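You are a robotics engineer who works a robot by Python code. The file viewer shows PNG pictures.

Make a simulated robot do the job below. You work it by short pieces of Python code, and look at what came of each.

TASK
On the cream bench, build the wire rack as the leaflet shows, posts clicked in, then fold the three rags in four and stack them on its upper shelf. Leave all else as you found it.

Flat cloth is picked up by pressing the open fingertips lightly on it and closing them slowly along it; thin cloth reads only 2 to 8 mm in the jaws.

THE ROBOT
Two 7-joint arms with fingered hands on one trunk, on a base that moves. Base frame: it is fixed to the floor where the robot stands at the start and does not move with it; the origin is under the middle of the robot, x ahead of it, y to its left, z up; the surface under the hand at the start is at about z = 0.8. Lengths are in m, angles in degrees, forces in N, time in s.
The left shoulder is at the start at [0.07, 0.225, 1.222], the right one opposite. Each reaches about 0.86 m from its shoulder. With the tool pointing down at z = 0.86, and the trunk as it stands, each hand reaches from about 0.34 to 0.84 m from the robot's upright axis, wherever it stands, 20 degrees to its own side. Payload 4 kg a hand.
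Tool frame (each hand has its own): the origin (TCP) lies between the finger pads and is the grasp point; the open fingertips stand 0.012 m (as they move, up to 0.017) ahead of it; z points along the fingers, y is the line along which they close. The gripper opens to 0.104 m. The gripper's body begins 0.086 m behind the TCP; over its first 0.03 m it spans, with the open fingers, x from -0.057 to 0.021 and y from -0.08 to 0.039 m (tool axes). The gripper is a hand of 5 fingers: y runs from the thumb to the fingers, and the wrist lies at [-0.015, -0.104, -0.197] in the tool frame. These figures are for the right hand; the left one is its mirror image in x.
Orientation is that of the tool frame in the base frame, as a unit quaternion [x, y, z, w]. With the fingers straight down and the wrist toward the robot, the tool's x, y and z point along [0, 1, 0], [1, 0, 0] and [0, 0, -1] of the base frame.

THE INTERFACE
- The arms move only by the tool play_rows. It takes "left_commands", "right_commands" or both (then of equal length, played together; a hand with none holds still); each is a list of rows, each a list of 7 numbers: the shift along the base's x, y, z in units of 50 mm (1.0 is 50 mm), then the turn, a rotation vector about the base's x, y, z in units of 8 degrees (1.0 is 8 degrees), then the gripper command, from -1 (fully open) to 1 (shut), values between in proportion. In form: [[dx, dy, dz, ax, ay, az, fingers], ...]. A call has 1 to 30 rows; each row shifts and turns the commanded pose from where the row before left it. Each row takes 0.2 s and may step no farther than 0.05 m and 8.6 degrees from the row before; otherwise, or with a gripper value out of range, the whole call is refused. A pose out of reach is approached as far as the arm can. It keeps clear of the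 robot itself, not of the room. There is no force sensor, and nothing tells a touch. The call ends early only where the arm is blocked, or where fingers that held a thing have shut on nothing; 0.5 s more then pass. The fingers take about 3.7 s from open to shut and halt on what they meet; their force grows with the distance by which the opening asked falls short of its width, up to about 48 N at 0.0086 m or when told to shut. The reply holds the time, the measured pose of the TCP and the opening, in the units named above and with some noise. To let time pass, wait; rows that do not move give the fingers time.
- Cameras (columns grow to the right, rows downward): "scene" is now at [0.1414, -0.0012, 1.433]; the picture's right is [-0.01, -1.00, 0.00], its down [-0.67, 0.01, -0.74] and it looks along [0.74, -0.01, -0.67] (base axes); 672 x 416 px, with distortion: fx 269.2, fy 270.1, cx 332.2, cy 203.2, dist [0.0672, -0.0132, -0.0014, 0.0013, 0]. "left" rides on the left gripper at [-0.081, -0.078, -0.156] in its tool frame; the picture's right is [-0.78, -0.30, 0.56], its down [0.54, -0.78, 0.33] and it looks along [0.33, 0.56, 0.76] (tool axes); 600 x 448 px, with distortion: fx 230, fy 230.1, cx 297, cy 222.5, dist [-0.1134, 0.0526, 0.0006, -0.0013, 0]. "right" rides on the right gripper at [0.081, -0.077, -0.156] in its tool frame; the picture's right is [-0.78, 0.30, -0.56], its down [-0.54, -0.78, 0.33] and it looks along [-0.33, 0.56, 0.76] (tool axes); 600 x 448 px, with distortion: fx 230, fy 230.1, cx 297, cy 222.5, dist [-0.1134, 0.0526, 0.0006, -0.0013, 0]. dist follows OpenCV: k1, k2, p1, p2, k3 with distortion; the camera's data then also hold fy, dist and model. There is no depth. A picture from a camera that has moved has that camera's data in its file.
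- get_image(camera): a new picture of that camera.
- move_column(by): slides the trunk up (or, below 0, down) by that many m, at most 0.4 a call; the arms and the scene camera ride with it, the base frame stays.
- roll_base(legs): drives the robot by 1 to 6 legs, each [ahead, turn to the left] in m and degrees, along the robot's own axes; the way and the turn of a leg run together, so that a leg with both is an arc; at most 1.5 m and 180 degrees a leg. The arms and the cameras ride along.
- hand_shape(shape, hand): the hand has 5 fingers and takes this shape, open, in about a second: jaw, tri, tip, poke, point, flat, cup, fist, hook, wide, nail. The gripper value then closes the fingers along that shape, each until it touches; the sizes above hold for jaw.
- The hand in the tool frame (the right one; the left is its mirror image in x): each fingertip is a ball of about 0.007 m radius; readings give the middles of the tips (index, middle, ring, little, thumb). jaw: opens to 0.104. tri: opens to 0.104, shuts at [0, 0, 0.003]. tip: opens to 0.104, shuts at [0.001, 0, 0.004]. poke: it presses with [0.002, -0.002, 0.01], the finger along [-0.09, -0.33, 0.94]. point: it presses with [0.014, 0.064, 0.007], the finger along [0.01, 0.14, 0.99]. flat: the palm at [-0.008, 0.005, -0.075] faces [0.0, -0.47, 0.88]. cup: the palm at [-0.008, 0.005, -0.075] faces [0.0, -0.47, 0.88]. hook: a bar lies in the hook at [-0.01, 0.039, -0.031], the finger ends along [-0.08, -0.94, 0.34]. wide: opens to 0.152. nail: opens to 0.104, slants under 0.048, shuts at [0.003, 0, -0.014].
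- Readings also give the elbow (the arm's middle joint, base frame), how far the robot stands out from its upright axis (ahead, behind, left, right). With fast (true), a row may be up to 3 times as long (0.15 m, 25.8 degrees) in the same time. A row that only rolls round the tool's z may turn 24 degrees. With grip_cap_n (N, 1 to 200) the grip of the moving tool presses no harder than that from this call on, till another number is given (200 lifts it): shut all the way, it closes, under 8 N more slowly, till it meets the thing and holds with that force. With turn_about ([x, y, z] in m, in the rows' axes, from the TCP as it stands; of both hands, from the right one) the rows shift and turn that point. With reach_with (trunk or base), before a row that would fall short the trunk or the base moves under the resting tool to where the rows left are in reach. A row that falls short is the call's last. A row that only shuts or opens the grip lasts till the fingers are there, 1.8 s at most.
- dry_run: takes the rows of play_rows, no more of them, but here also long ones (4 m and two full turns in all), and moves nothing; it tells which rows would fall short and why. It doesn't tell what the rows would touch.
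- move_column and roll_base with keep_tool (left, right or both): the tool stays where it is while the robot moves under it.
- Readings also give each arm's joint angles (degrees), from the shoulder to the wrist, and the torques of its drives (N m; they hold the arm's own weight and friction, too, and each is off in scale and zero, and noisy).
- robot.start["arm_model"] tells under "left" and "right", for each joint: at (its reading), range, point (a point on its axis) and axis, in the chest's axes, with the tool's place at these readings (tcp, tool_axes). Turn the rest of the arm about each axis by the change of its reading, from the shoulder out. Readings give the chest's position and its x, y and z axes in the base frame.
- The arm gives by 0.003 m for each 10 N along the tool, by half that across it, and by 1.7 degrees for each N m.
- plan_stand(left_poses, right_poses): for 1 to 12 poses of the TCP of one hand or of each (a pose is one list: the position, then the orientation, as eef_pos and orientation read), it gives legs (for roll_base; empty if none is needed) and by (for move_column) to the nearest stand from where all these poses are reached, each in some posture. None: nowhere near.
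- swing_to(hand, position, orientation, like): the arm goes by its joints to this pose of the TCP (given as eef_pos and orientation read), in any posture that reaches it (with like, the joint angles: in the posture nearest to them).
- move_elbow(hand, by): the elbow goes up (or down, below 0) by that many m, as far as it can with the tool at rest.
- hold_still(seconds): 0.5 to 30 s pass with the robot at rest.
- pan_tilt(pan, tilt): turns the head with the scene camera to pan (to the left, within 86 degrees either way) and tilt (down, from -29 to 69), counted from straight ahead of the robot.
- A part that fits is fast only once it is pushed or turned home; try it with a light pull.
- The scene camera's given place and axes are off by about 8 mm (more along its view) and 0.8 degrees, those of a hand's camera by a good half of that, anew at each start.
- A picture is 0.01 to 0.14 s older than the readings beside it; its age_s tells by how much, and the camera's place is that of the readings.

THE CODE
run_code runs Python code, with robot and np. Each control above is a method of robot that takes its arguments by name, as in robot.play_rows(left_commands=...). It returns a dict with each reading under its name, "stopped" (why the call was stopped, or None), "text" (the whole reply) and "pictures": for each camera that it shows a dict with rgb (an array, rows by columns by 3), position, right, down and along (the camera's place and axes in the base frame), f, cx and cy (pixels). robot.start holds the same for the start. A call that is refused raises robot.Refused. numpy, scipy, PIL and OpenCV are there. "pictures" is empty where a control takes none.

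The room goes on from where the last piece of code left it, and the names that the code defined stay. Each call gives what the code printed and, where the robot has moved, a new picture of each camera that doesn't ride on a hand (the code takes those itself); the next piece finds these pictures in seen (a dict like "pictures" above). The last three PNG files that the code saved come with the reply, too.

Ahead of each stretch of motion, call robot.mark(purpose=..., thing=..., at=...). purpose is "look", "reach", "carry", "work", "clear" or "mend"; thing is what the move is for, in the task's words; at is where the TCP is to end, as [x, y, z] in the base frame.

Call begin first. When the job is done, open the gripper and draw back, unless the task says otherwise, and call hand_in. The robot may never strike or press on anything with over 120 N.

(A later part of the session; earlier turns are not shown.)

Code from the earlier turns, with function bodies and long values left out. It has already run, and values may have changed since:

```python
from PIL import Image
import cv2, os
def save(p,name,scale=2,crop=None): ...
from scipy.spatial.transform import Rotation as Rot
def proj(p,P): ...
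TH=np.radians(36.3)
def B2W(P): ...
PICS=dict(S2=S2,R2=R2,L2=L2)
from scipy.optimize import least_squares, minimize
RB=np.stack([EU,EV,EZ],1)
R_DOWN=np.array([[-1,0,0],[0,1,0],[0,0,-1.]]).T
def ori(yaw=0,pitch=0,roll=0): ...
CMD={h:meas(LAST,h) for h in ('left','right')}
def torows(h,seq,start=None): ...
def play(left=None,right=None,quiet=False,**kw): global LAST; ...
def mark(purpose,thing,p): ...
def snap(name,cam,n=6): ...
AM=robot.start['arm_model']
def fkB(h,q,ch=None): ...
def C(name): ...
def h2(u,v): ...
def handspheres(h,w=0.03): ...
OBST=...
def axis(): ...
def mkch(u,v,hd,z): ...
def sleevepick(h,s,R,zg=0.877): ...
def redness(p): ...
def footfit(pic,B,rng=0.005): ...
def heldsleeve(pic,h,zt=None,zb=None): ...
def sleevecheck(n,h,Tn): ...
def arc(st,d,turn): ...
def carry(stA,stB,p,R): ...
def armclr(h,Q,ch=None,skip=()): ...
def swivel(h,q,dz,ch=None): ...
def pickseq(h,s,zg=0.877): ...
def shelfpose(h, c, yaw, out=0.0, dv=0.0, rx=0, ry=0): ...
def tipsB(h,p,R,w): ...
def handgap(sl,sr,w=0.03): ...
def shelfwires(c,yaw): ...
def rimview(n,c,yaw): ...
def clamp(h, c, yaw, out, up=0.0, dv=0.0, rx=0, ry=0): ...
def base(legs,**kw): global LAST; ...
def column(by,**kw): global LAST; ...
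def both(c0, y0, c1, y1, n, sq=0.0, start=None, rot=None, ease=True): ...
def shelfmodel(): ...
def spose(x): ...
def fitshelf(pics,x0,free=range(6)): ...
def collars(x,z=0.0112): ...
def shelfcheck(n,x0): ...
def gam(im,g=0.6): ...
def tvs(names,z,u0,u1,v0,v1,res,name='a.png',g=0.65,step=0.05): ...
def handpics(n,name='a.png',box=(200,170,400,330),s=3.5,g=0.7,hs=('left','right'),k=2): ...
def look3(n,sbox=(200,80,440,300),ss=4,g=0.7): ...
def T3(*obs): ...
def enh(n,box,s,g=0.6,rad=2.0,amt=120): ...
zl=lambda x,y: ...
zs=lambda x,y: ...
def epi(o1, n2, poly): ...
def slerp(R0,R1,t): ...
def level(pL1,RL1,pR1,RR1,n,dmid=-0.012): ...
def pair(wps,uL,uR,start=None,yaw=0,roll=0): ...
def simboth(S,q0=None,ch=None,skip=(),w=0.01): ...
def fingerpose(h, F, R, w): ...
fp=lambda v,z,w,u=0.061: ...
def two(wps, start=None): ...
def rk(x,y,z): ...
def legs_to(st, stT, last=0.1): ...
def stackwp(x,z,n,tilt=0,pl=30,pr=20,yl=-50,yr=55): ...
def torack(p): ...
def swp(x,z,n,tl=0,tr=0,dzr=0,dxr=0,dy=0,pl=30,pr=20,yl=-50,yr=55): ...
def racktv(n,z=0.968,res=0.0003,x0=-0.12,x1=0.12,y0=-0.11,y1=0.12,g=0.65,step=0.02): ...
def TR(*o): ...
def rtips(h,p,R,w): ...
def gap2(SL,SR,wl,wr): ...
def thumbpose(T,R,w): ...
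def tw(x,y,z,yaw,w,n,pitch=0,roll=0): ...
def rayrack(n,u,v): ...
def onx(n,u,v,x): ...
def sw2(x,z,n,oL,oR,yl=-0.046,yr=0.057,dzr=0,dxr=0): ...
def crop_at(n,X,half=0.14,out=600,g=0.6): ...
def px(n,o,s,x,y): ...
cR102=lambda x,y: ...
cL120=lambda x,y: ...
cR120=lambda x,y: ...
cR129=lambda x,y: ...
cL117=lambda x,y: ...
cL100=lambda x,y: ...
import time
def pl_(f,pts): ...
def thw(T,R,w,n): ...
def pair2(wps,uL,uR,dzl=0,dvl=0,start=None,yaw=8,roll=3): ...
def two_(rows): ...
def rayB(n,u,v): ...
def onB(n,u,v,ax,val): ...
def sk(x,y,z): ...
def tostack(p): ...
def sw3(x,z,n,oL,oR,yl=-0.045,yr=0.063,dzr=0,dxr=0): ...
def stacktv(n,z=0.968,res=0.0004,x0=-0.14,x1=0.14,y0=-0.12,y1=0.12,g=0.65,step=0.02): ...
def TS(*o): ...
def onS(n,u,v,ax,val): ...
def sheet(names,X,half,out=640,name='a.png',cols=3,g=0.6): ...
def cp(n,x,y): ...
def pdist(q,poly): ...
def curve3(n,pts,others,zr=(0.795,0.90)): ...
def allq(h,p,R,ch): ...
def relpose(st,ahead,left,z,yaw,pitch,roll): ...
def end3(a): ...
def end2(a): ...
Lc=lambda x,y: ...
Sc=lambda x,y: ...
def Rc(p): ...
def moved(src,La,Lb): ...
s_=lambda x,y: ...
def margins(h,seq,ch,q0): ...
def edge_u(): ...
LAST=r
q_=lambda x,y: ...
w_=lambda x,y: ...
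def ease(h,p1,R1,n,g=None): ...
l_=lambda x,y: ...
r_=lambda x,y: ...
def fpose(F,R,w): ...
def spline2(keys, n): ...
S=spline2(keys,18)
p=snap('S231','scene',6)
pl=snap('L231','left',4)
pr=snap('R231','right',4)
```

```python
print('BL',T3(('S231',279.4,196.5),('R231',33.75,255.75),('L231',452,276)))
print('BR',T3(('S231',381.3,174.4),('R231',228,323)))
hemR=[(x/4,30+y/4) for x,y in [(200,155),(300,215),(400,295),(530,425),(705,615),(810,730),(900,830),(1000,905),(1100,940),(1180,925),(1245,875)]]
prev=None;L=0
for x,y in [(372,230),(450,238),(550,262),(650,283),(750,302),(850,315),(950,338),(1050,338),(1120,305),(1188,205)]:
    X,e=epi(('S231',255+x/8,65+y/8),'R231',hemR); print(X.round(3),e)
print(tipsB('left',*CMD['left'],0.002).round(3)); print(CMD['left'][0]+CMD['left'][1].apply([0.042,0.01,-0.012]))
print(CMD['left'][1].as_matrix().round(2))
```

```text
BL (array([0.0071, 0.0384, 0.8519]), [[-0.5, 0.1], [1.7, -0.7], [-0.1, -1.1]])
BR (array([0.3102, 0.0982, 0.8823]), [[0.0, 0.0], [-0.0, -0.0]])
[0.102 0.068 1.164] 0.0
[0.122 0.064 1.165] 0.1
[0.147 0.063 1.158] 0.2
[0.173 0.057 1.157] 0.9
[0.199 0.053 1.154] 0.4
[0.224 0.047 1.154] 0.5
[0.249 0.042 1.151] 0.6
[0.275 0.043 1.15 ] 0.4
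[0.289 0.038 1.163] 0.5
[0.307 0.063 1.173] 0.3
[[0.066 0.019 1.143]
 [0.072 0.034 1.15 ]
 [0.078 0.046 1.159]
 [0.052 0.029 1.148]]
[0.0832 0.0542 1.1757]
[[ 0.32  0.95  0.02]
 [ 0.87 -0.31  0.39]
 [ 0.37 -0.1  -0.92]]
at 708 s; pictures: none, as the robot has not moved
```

```python
print(np.array(AM['left']['range']))
Rstar=Rot.from_matrix(np.array([[1,0,0],[0,0,-1],[0,1,0]]).T)
for o in [(-130,-8,20),(-135,-8,20),(-135,-25,30),(-150,-30,20),(-120,-30,35),(-108,-6,22)]:
    R=ori(*o); print(o,round(np.degrees((R*Rstar.inv()).magnitude())),R.as_matrix().T.round(2).tolist())
print(LAST['left_joint angles'],LAST['right_joint angles'])
```

```text
[[ -66.  170.]
 [ -23.  147.]
 [-147.  147.]
 [   2.  144.]
 [-164.  164.]
 [-115.  115.]
 [-172.  172.]]
(-130, -8, 20) 86 [[0.64, 0.69, 0.34], [0.76, -0.64, -0.14], [0.12, 0.35, -0.93]]
(-135, -8, 20) 85 [[0.7, 0.63, 0.34], [0.7, -0.7, -0.14], [0.15, 0.33, -0.93]]
(-135, -25, 30) 67 [[0.76, 0.46, 0.45], [0.64, -0.64, -0.42], [0.09, 0.61, -0.78]]
(-150, -30, 20) 61 [[0.9, 0.32, 0.3], [0.43, -0.75, -0.5], [0.06, 0.58, -0.81]]
(-120, -30, 35) 65 [[0.66, 0.57, 0.5], [0.75, -0.43, -0.5], [-0.07, 0.7, -0.71]]
(-108, -6, 22) 95 [[0.32, 0.87, 0.37], [0.95, -0.31, -0.1], [0.02, 0.39, -0.92]]
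[105.4, 38.2, -104.3, 86.5, 125.0, -56.0, -78.4] [108.2, 47.0, -111.3, 106.7, 53.5, -43.9, 72.9]
at 708 s; pictures: none, as the robot has not moved
```

```python
def flattest(p,ch,q0,mg=8):
    lo,hi=np.array(AM['left']['range']).T; lo=lo+mg; hi=hi-mg
    def f(q):
        P,Q,_=fkB('left',q,ch); return np.concatenate([(P-p)*100,(Q*Rstar.inv()).as_rotvec(),0.02*np.radians(q-q0)])
    s=least_squares(f,np.clip(q0,lo+1e-3,hi-1e-3),bounds=(lo,hi)); P,Q,pts=fkB('left',s.x,ch)
    e=(Q*Rot.from_matrix(R_DOWN).inv()).as_euler('ZXY',degrees=True)
    Sx=handspheres('left',0.002); H=P+Q.apply(Sx[:,:3]); 
    return s.x.round(0),round(np.degrees((Q*Rstar.inv()).magnitude())),e.round(0),pts[3].round(2),round(float((H[:,2]-Sx[:,3]).min()),3)
q0=np.array(LAST['left_joint angles'])
for st in [(0.166,-0.567,0.4,1.297),(0.172,-0.535,-18,1.297),(0.172,-0.535,-30,1.297),(0.172,-0.535,-18,1.2),(0.172,-0.45,-18,1.297),(0.172,-0.45,0,1.297),(0.1,-0.5,-18,1.297)]:
    ch=mkch(*st); print(st)
    for p in [(0.045,0.0,0.825),(0.045,0.17,0.97)]: print('   ',flattest(np.array(p),ch,q0))
```

```text
(0.166, -0.567, 0.4, 1.297)
    (array([  69.,   16., -136.,   88.,   -0.,  -65.,  -46.]), 0, array([153., -90., -27.]), array([-0.14, -0.2 ,  1.17]), 0.772)
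    (array([  84.,   18., -124.,   75.,   24.,  -45.,  -73.]), 0, array([170., -90., -10.]), array([-0.14, -0.18,  1.25]), 0.917)
(0.172, -0.535, -18, 1.297)
    (array([  66.,   36., -139.,  104.,   -7.,  -80.,  -36.]), 0, array([142., -90., -38.]), array([-0.12, -0.11,  1.17]), 0.772)
    (array([  85.,   49., -124.,  101.,   12.,  -58.,  -65.]), 0, array([164., -90., -16.]), array([-0.17, -0.11,  1.26]), 0.917)
(0.172, -0.535, -30, 1.297)
    (array([  61.,   48., -139.,  109.,  -10.,  -85.,  -30.]), 0, array([134., -90., -46.]), array([-0.09, -0.08,  1.17]), 0.772)
    (array([  83.,   68., -125.,  109.,    7.,  -61.,  -63.]), 0, array([161., -90., -19.]), array([-0.17, -0.09,  1.27]), 0.917)
(0.172, -0.535, -18, 1.2)
    (array([  78.,   44., -139.,  122.,   -2.,  -84.,  -44.]), 0, array([149., -90., -31.]), array([-0.15, -0.1 ,  1.14]), 0.772)
    (array([  98.,   55., -123.,  110.,   24.,  -62.,  -76.]), 0, array([172., -90.,  -8.]), array([-0.2 , -0.12,  1.22]), 0.917)
(0.172, -0.45, -18, 1.297)
    (array([  57.,   35., -139.,  112.,  -11.,  -94.,  -35.]), 0, array([141., -90., -39.]), array([-0.11, -0.04,  1.13]), 0.772)
    (array([  85.,   52., -129.,  117.,    6.,  -71.,  -58.]), 0, array([160., -90., -20.]), array([-0.19, -0.03,  1.26]), 0.917)
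(0.172, -0.45, 0, 1.297)
    (array([  63.,   20., -139.,  105.,   -8.,  -84.,  -43.]), 0, array([152., -90., -28.]), array([-0.15, -0.1 ,  1.14]), 0.772)
    (array([  85.,   27., -126.,  103.,   13.,  -64.,  -63.]), 0, array([165., -90., -15.]), array([-0.18, -0.08,  1.26]), 0.917)
(0.1, -0.5, -18, 1.297)
    (array([  65.,   23., -139.,  103.,    2.,  -88.,  -34.]), 0, array([143., -90., -37.]), array([-0.11, -0.07,  1.15]), 0.772)
    (array([  88.,   37., -129.,  103.,   17.,  -68.,  -57.]), 0, array([159., -90., -21.]), array([-0.18, -0.05,  1.27]), 0.917)
at 708 s; pictures: none, as the robot has not moved
```

```python
def oriS(yaw,pitch,roll,spin=180): return ori(yaw,pitch,roll)*Rot.from_euler('z',spin,degrees=True)
print((oriS(0,90,0)*Rstar.inv()).magnitude())
def lay2(wps,uL=0.046,uR=0.318,dzl=0.010,start=None,yl=-8):
    # wps: (v,z,pitchL,pitchR,n[,dvl,dzl])
    return two([(np.array([uL,w[0]+(w[5] if len(w)>5 else 0),w[1]+(w[6] if len(w)>6 else dzl)]),oriS(yl,w[2],-3),np.array([uR,w[0],w[1]]),ori(8,w[3],3),w[4]) for w in wps],start=start)
W=[(-0.035,1.125,35,20,12),(-0.038,1.066,40,22,4),(0.06,1.070,45,28,6),(0.125,1.012,50,35,5),(0.187,0.985,55,42,4),(0.182,0.942,55,45,3),(0.12,0.925,52,45,4),(0.05,0.87,48,45,4),(0.0,0.824,45,45,4)]
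S=lay2(W)
Q=simboth(S,w=0.004)
for h in Q: print(h); print(Q[h][[0,4,8,12,16,22,27,31,34,38,42,46]].round(0))
```

```text
2.535772158592562e-16
q end [  80.   23. -122.   83.   77.  -47. -121.] max step 6.0 min margin 20.0 joint 7 err 0.0 elbow [-0.17 -0.19  1.23]
arm clearance {}
clearance (m,row,sphere of 84): {'bench': (0.0182, 45, 0)} q end 
q end [  47.   37. -109.   85.  -56.  -62.  136.] max step 5.0 min margin 13.0 joint 4 err 0.0 elbow [ 0.58 -0.3   1.11]
arm clearance {}
clearance (m,row,sphere of 84): {'bench': (0.0091, 45, 68)} q end 
gap 0.159 46 46
left
[[ 105.   38. -104.   86.  125.  -56.  -78.]
 [ 106.   36. -104.   87.  123.  -68.  -97.]
 [ 108.   33. -105.   91.  117.  -76. -113.]
 [ 111.   32. -107.   98.  110.  -81. -128.]
 [ 106.   34. -111.  105.   99.  -72. -122.]
 [ 103.   27. -110.   85.   99.  -70. -135.]
 [  95.   21. -111.   69.   95.  -62. -142.]
 [  88.   14. -110.   50.   95.  -56. -152.]
 [  84.   12. -111.   48.   94.  -53. -152.]
 [  87.   20. -115.   67.   88.  -52. -139.]
 [  84.   23. -119.   78.   82.  -49. -128.]
 [  80.   23. -122.   83.   77.  -47. -121.]]
right
[[ 108.   47. -111.  107.   54.  -44.   73.]
 [ 107.   50. -111.  116.   45.  -49.   80.]
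 [ 106.   53. -111.  124.   37.  -55.   85.]
 [ 105.   55. -112.  131.   31.  -61.   90.]
 [  95.   54. -115.  130.   14.  -61.   98.]
 [  93.   48. -113.  112.   10.  -51.   99.]
 [  80.   41. -109.   94.  -10.  -44.  110.]
 [  72.   33. -104.   75.  -28.  -37.  122.]
 [  65.   31. -102.   68.  -42.  -39.  133.]
 [  62.   37. -104.   82.  -42.  -48.  129.]
 [  54.   38. -106.   86.  -50.  -56.  132.]
 [  47.   37. -109.   85.  -56.  -62.  136.]]
at 708 s; pictures: none, as the robot has not moved
```

```python
def drylong(S,idx):
    a={}
    for h in S:
        p0,R0=CMD[h]; rows=[]
        for i in idx:
            p,R,g=S[h][i]; d=B2W(p)-B2W(p0); rv=Rot.from_euler('z',TH).apply((R*R0.inv()).as_rotvec())
            rows.append([*(d/0.05),*(np.degrees(rv)/8),g]); p0,R0=p,R
        a[h+'_commands']=[[float(x) for x in r] for r in rows]
    return robot.dry_run(**a)['text'][:600]
print(drylong(S,[5,11,15,21,26,30,33,37,41,45]))
```

```text
left hand would fall short: row 2, 3, 4, 5, 6, 7, 8, 9, 10 (row 2: joint 3, 5, 6 at its end (1 is at the shoulder); short by 0.005 m and 6.0 degrees; no clear posture reaches the last pose from here; it does with the base 0.1 m ahead and 0.0 to the left and the trunk moved by -0.15; with reach_with the robot looks for a place from which the rows are in reach)
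left fingertips at the last pose, as now bent (base frame): [[0.285, 0.069, 0.832], [0.291, 0.052, 0.826], [0.305, 0.042, 0.825], [0.316, 0.027, 0.832], [0.294, 0.065, 0.829]]
right fingertips at the last pose, as now bent (base frame): [
at 708 s; pictures: scene
```

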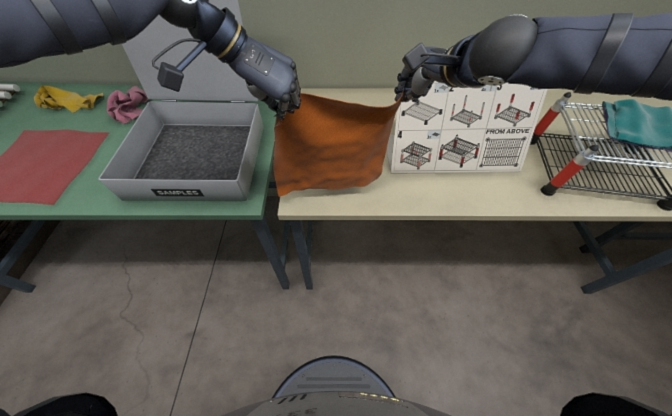

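```python
def drylong(S,idx,n=700):
    return robot.dry_run(**{h+'_commands':torows(h,[S[h][i] for i in idx]) for h in S})['text'][:n]
print(RB.round(3),np.degrees(TH))
print(drylong(S,[5,11,15,21,26,30,33,37,41,45]))
```

```text
[[ 0.592  0.806  0.   ]
 [-0.806  0.592  0.   ]
 [ 0.     0.     1.   ]] 36.3
every row is in reach
left fingertips at the last pose, as now bent (base frame): [[0.289, 0.07, 0.831], [0.296, 0.053, 0.827], [0.302, 0.038, 0.834], [0.3, 0.021, 0.843], [0.296, 0.063, 0.835]]
right fingertips at the last pose, as now bent (base frame): [[0.451, -0.144, 0.827], [0.463, -0.159, 0.826], [0.474, -0.173, 0.825], [0.479, -0.188, 0.835], [0.453, -0.155, 0.829]]
at 708 s; pictures: scene
```

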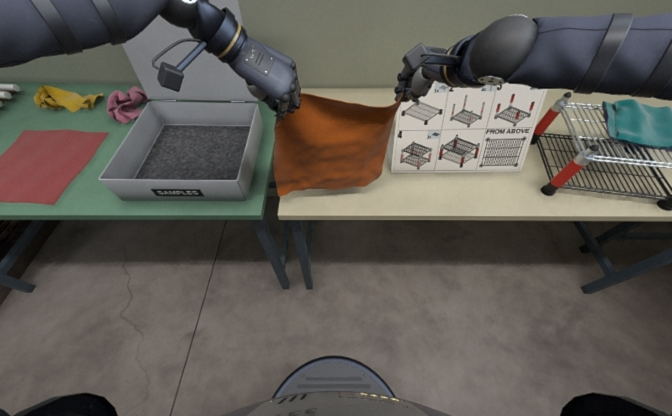

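```python
S=lay2([(-0.04,1.125,35,20,12)],uL=0.048,uR=0.318)
mark('work','orange rag',S['left'][-1][0])
play(**S); time.sleep(1.0)
look3(232,sbox=(210,50,470,290),ss=5)
```

```text
t 710.7 stopped None
  left p [ 0.0493 -0.0397  1.1349] err mm [ 1.3  0.3 -0.1] ypr [171.5 -35.1   2.6] w 0.0 q [111.3, 31.8, -107.7, 99.4, 109.8, -80.8, -127.0]
  right p [ 0.3196 -0.0377  1.1262] err mm [1.6 2.3 1.2] ypr [ 7.8 20.3  3.2] w 0.0019 q [104.7, 55.7, -111.9, 132.0, 30.2, -61.5, 90.6]
at 713 s; pictures: scene, s.png, l.png, r.png
```

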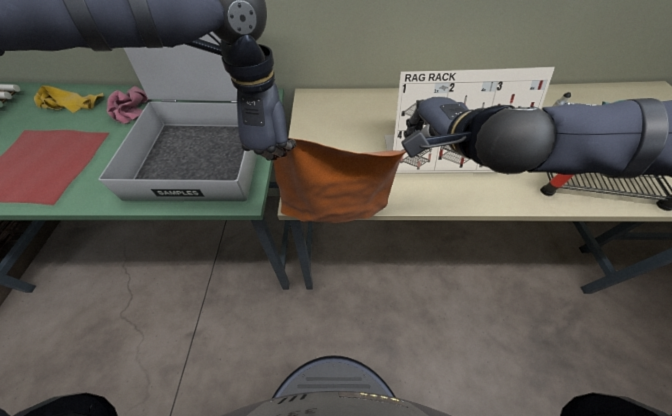

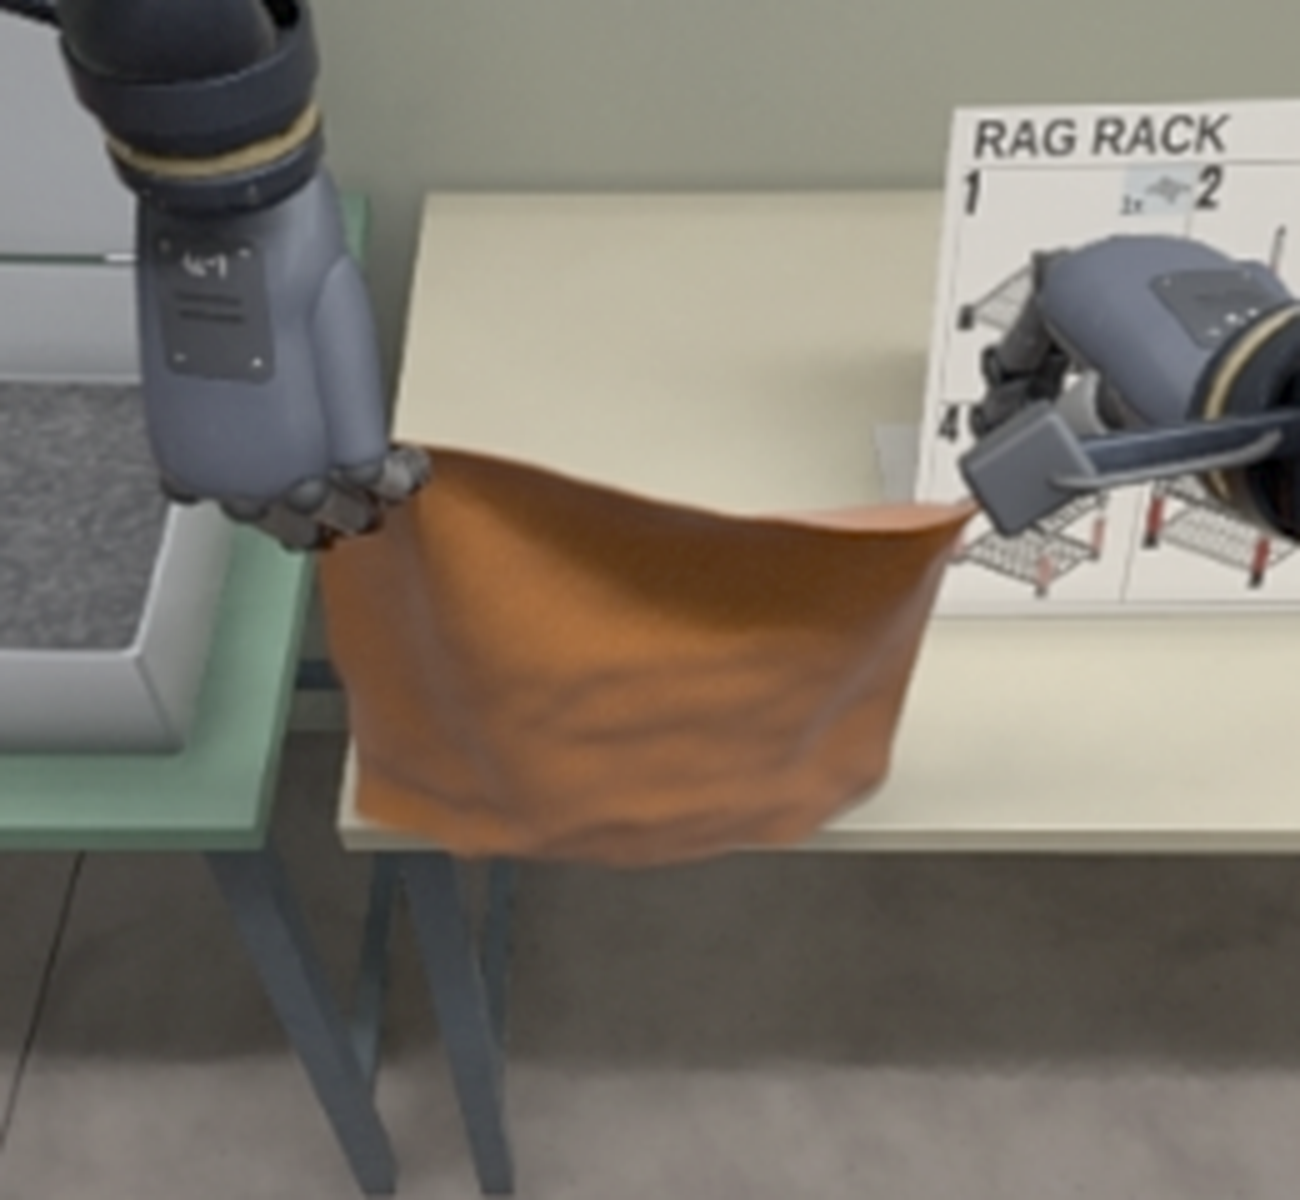

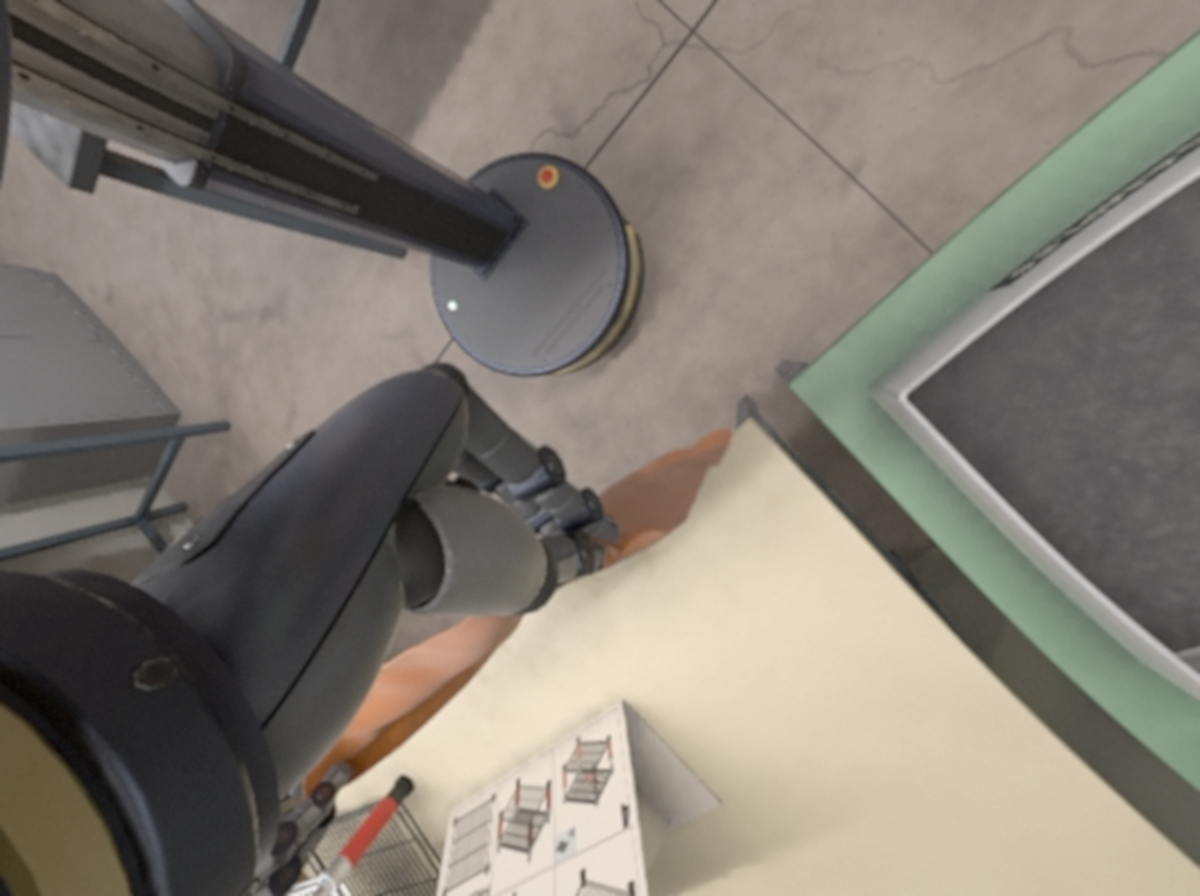

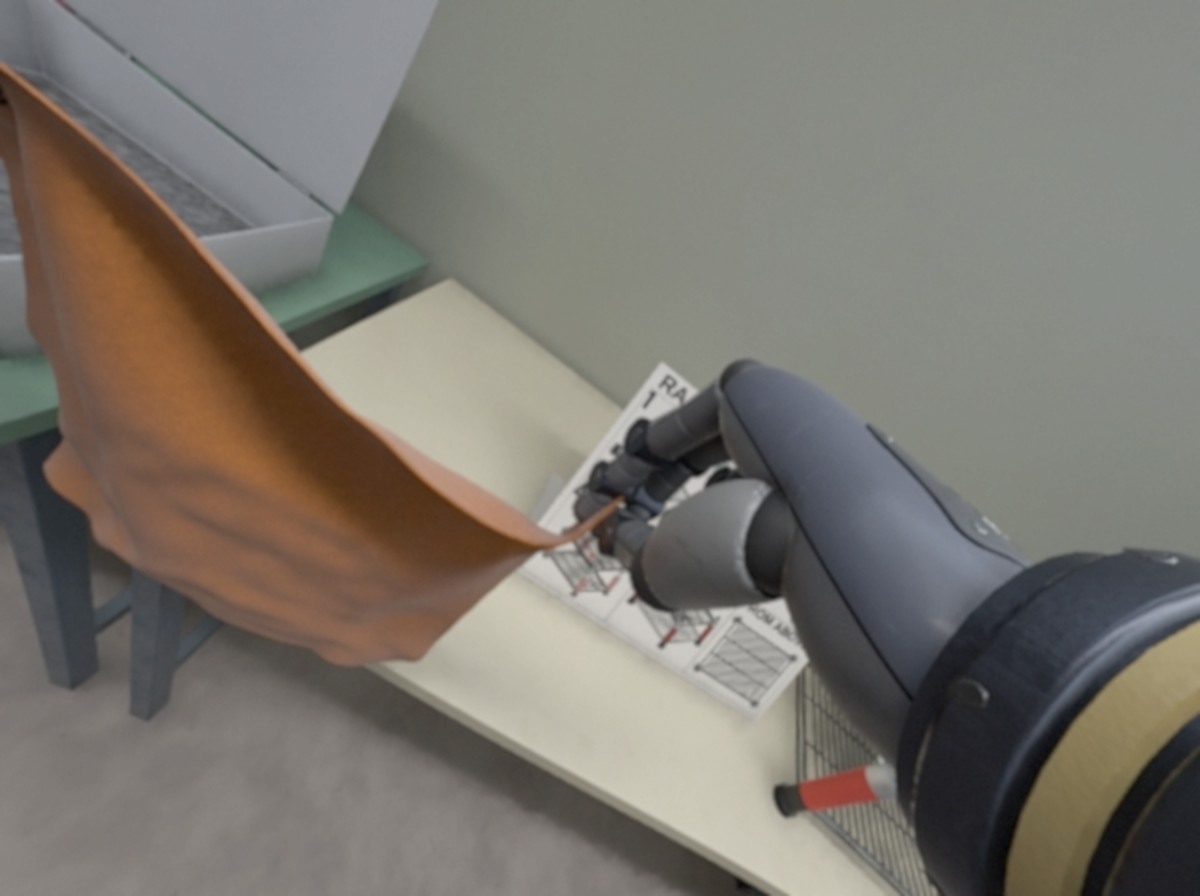

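```python
print('BL',T3(('S232',282,212.4),('R232',22.5,235),('L232',366,215)))
print('BR',T3(('S232',387.6,205.6),('R232',210,329)))
hemR=[(x/2,y/2) for x,y in [(0,65),(100,145),(200,245),(300,358),(360,415),(420,478),(480,525),(540,545),(580,533),(622,498)]]
P=[]
for x,y in [(400,443),(470,450),(550,468),(650,497),(750,518),(850,530),(920,530),(972,512)]:
    X,e=epi(('S232',210+x/5,50+y/5),'R232',hemR); print(X.round(3),e); P.append(X)
print(np.linalg.norm(np.diff(P,axis=0),axis=1).sum(),np.linalg.norm(P[-1]-P[0]))
botR=[(x/2,y/2) for x,y in [(45,470),(95,535),(150,575),(220,620),(300,645),(345,665),(420,658)]]
for x,y in [(450,850),(540,858),(620,865),(720,853),(800,842)]:
    X,e=epi(('S232',210+x/5,50+y/5),'R232',botR); print('bot',X.round(3),e)
```

```text
BL (array([ 0.0149, -0.0024,  0.8293]), [[-0.8, 0.2], [5.7, -0.9], [-1.2, -1.3]])
BR (array([ 0.3189, -0.0027,  0.8673]), [[-0.5, -0.2], [0.5, 0.7]])
[ 0.085 -0.041  1.143] 1.0
[ 0.115 -0.061  1.158] 0.0
[ 0.143 -0.057  1.146] 0.2
[ 0.18  -0.055  1.129] 0.1
[ 0.22  -0.052  1.116] 0.0
[ 0.255 -0.07   1.127] 0.4
[ 0.283 -0.066  1.123] 0.0
[0.385 0.171 0.901] 0.0
0.5622068218749742 0.43956376263244007
bot [ 0.072 -0.028  0.829] 0.8
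bot [ 0.124 -0.037  0.837] 0.0
bot [ 0.17  -0.037  0.827] 0.5
bot [ 0.228 -0.024  0.821] 0.6
bot [ 0.275 -0.016  0.819] 0.0
at 713 s; pictures: none, as the robot has not moved
```

```python
for n,c in (('S233','scene'),('L233','left'),('R233','right')): snap(n,c,8)
X=[0.305,-0.005,0.85]
sheet(['S233','R233','L233','S231','R231','L231'],X,0.09,out=640,name='a.png',cols=3)
print([ (n,proj(C(n),B2W(np.array(X))[None])[0].round(0)) for n in ['L233','R233']])
print([k for k in PICS if k[1:].isdigit() and int(k[1:])>205])
```

```text
[('L233', array([270., 297.])), ('R233', array([199., 330.]))]
['L206', 'L207', 'L208', 'S209', 'L209', 'R209', 'S210', 'L210', 'R210', 'S211', 'L211', 'R211', 'S212', 'L212', 'R212', 'S213', 'L213', 'R213', 'S214', 'L214', 'R214', 'S215', 'L215', 'R215', 'S216', 'L216', 'R216', 'S217', 'L217', 'R217', 'S218', 'L218', 'R218', 'S219', 'L219', 'R219', 'S220', 'L220', 'R220', 'S221', 'L221', 'R221', 'L222', 'R222', 'L223', 'R223', 'L224', 'R224', 'S224', 'L225', 'R225', 'S225', 'L226', 'R226', 'S226', 'L227', 'R227', 'S227', 'L228', 'R228', 'S228', 'S229', 'L229', 'R229', 'S230', 'L230', 'R230', 'S231', 'L231', 'R231', 'S232', 'L232', 'R232', 'S233', 'L233', 'R233']
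at 714 s; pictures: a.png
```

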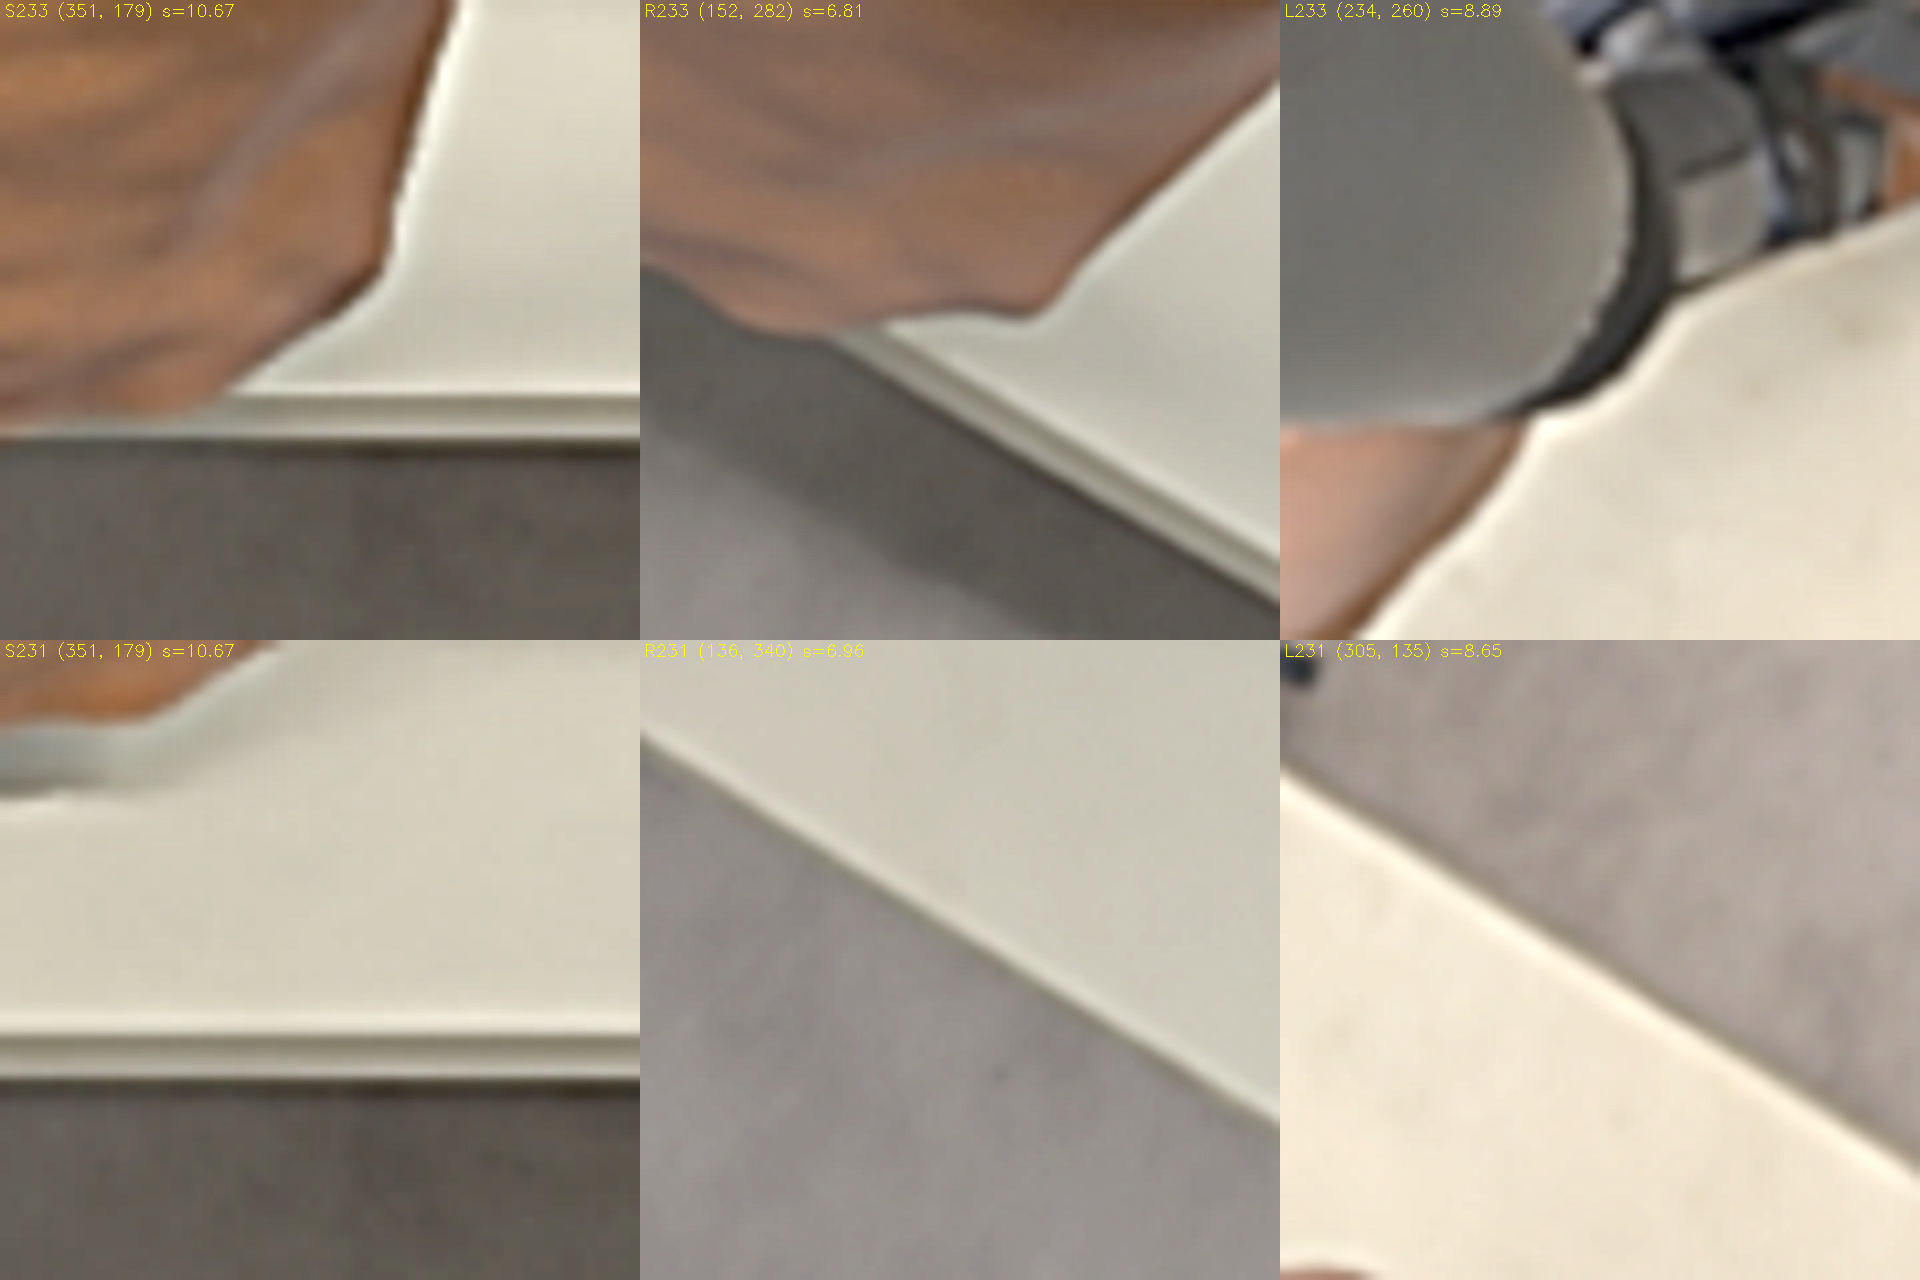

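```python
X=[0.10,0.08,0.98]
sheet(['L221','L222','L223','L224','L225','L229'],X,0.15,out=640,name='a.png',cols=3)
sheet(['R221','R223','R229','S221','S224','S229'],X,0.15,out=640,name='b.png',cols=3)
```

```text
at 714 s; pictures: a.png, b.png
```

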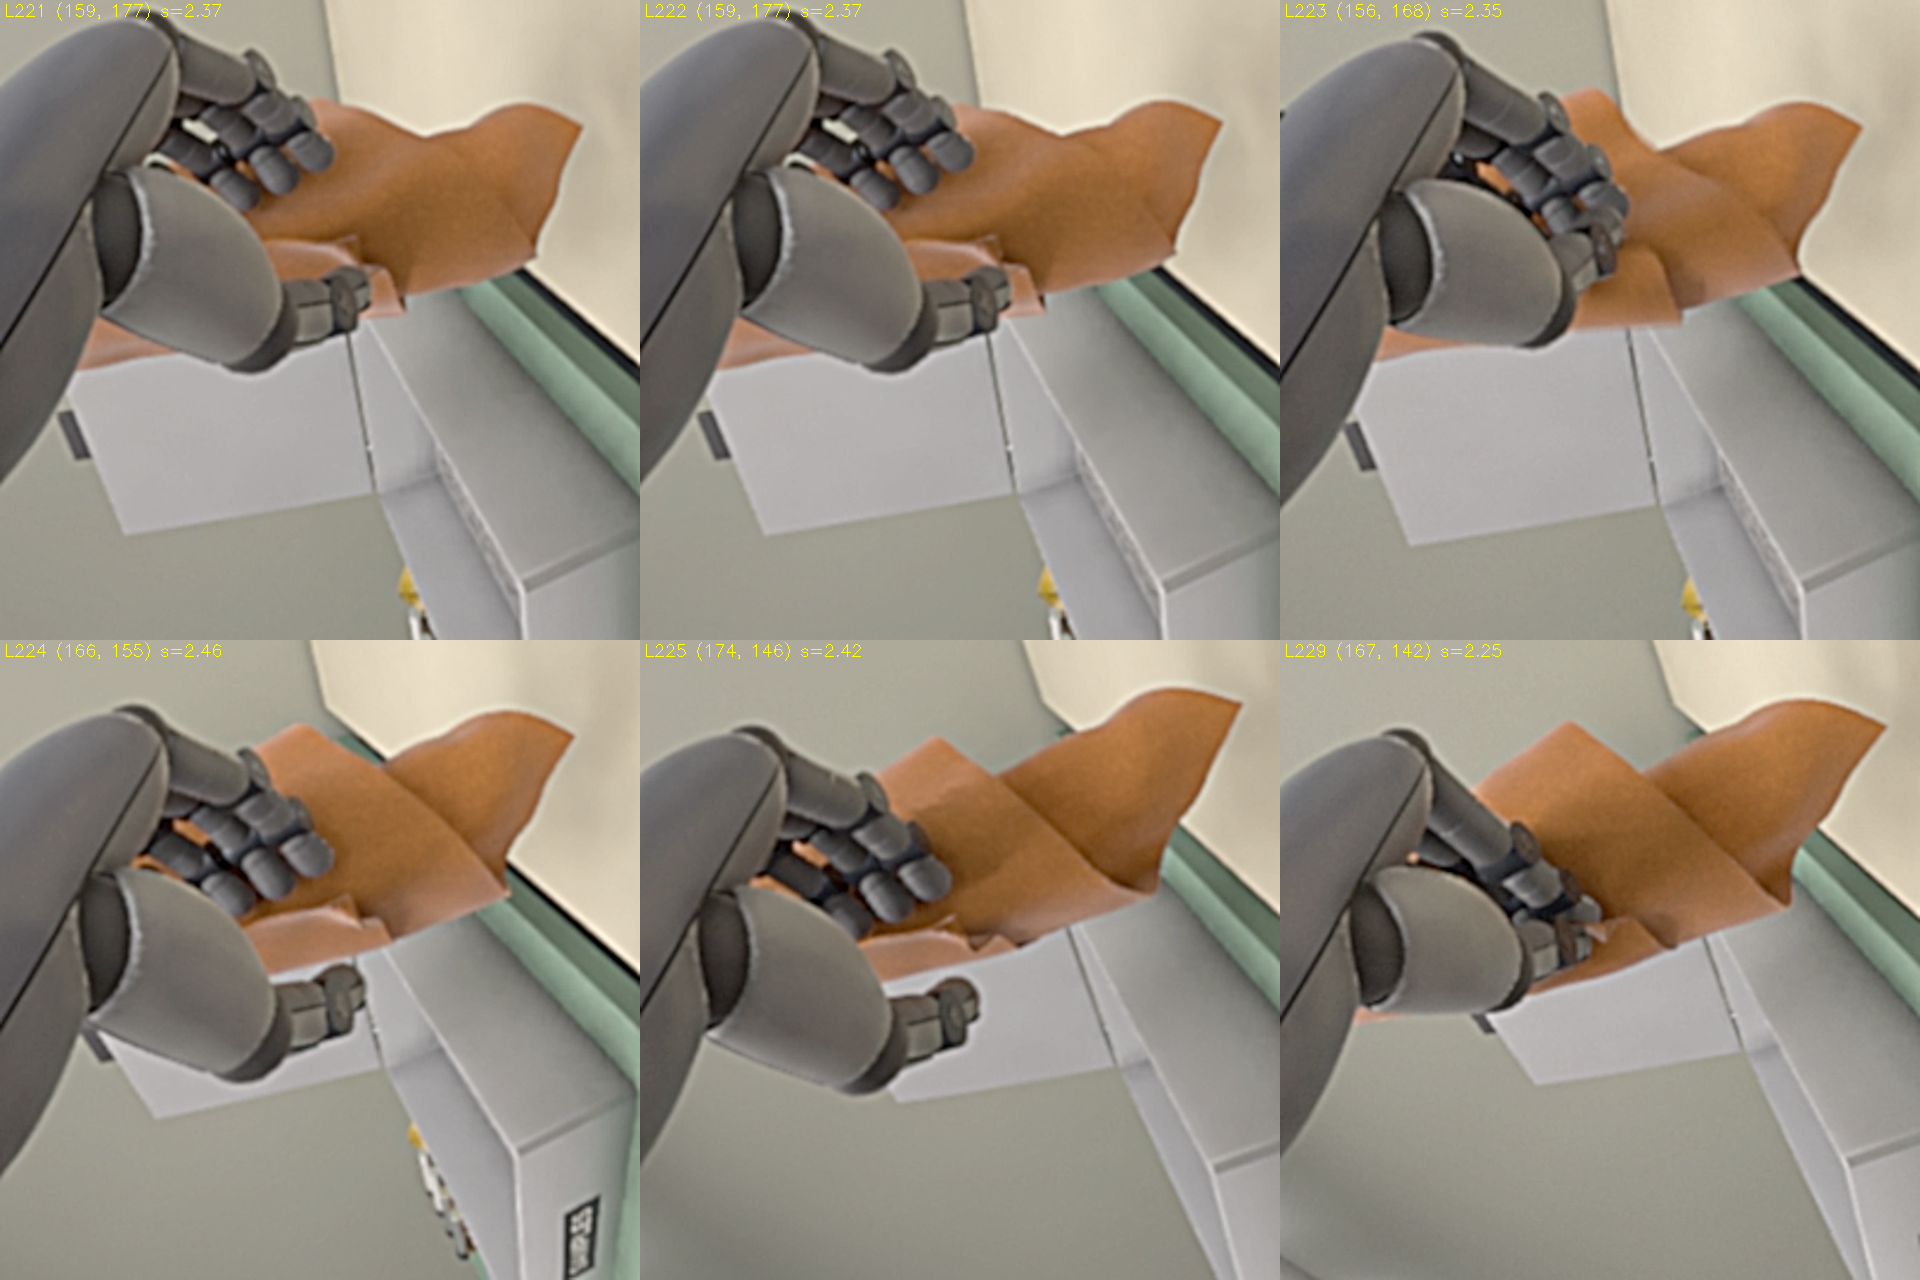

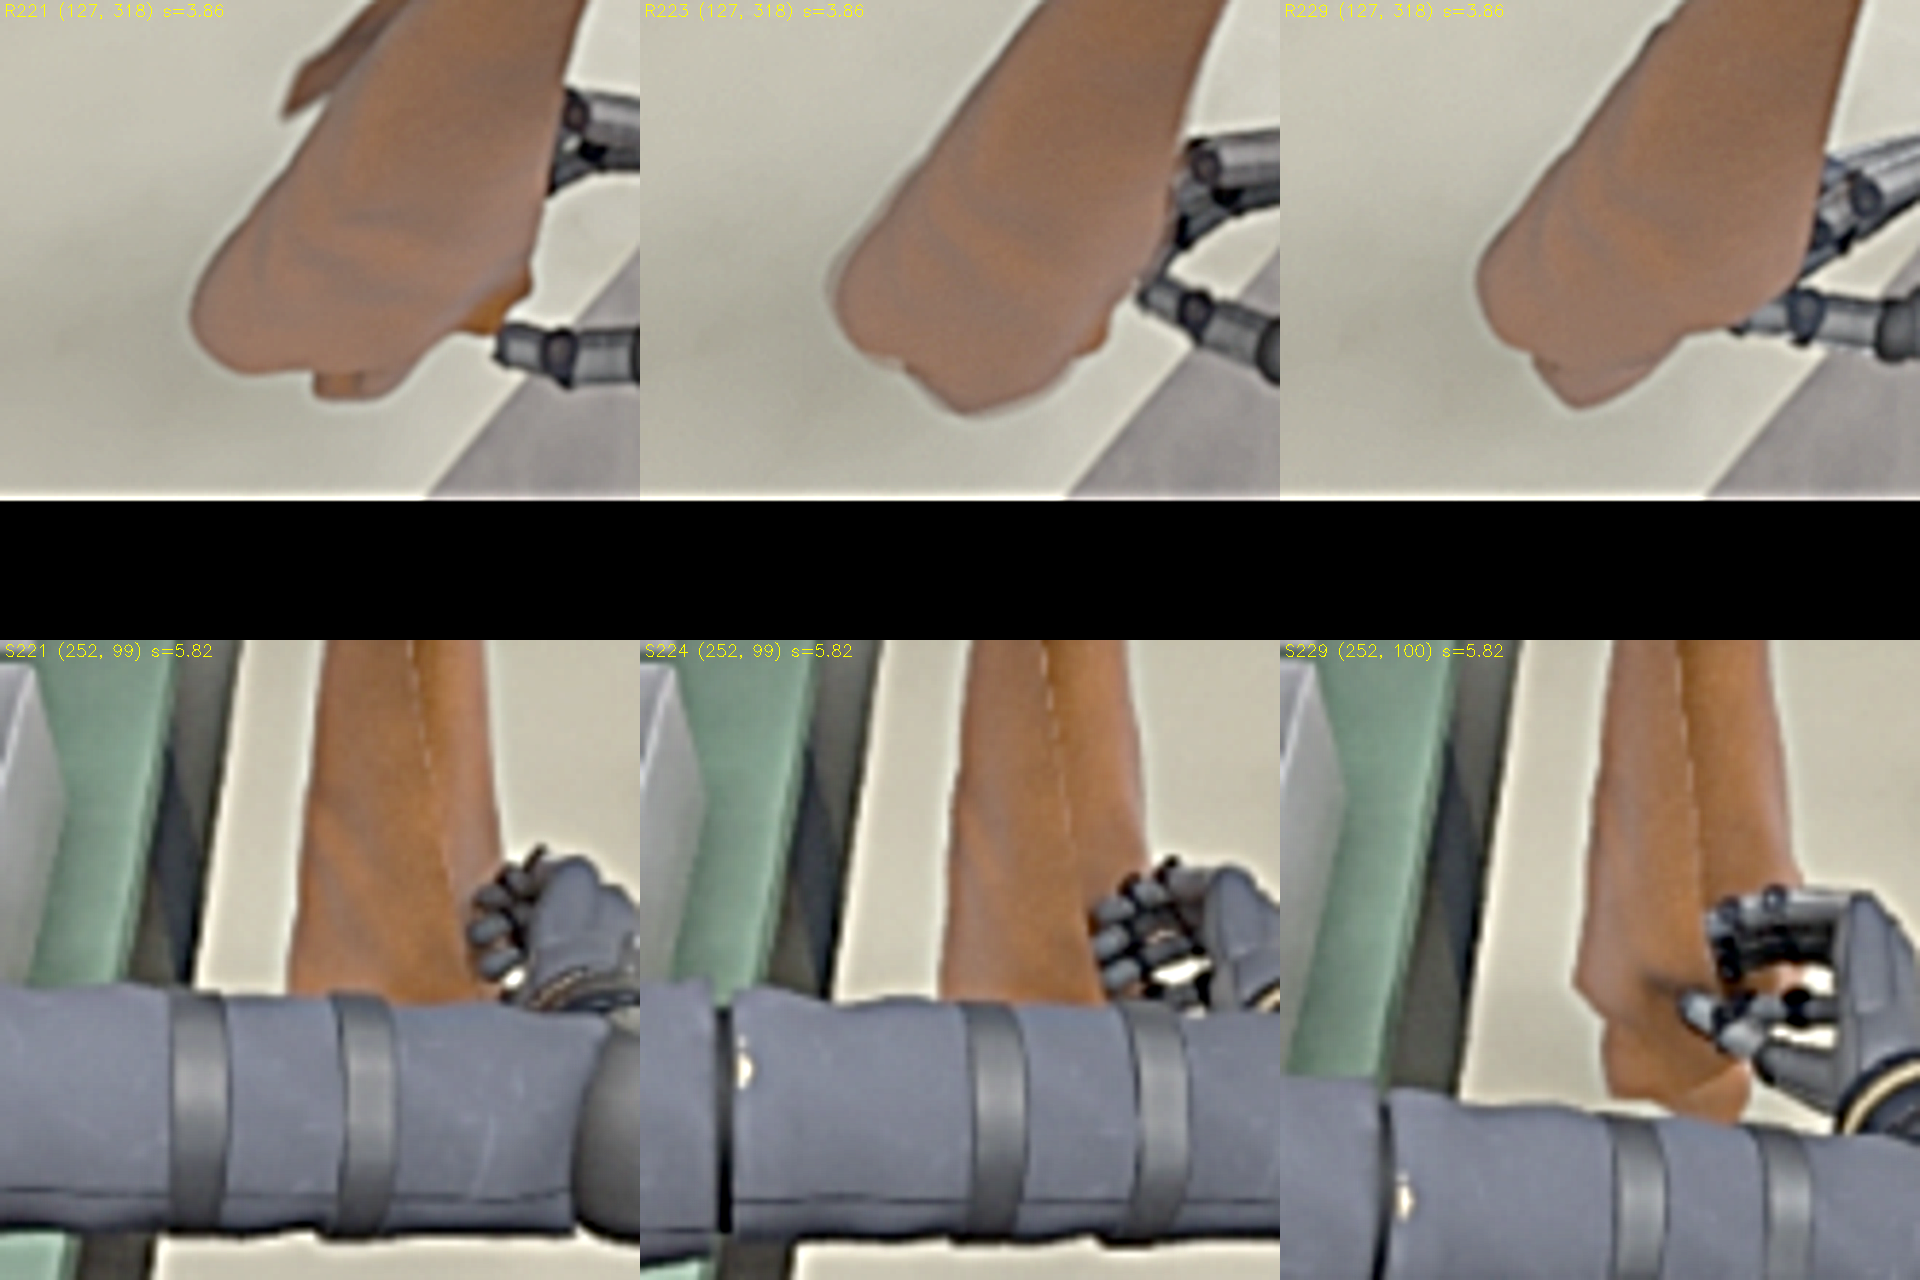

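```python
def contact(names,name,cols=3,s=1.05):
    ims=[]
    for n in names:
        im=np.array(Image.fromarray(gam(C(n)['rgb'],0.65)).resize((630,470) if n[0]!='S' else (630,390),Image.LANCZOS)); 
        if im.shape[0]<470: im=np.vstack([im,np.zeros((470-im.shape[0],630,3),np.uint8)])
        im=np.ascontiguousarray(im); cv2.putText(im,n,(4,18),0,0.6,(255,255,0),2); ims.append(im)
    while len(ims)%cols: ims.append(np.zeros_like(ims[0]))
    Image.fromarray(np.vstack([np.hstack(ims[i:i+cols]) for i in range(0,len(ims),cols)])).save(name)
contact([c+str(i) for i in (209,211,213) for c in 'SLR'],'a.png')
contact([c+str(i) for i in (215,217,218) for c in 'SLR'],'b.png')
contact([c+str(i) for i in (219,220,221) for c in 'SLR'],'c.png')
```

```text
at 714 s; pictures: a.png, b.png, c.png
```

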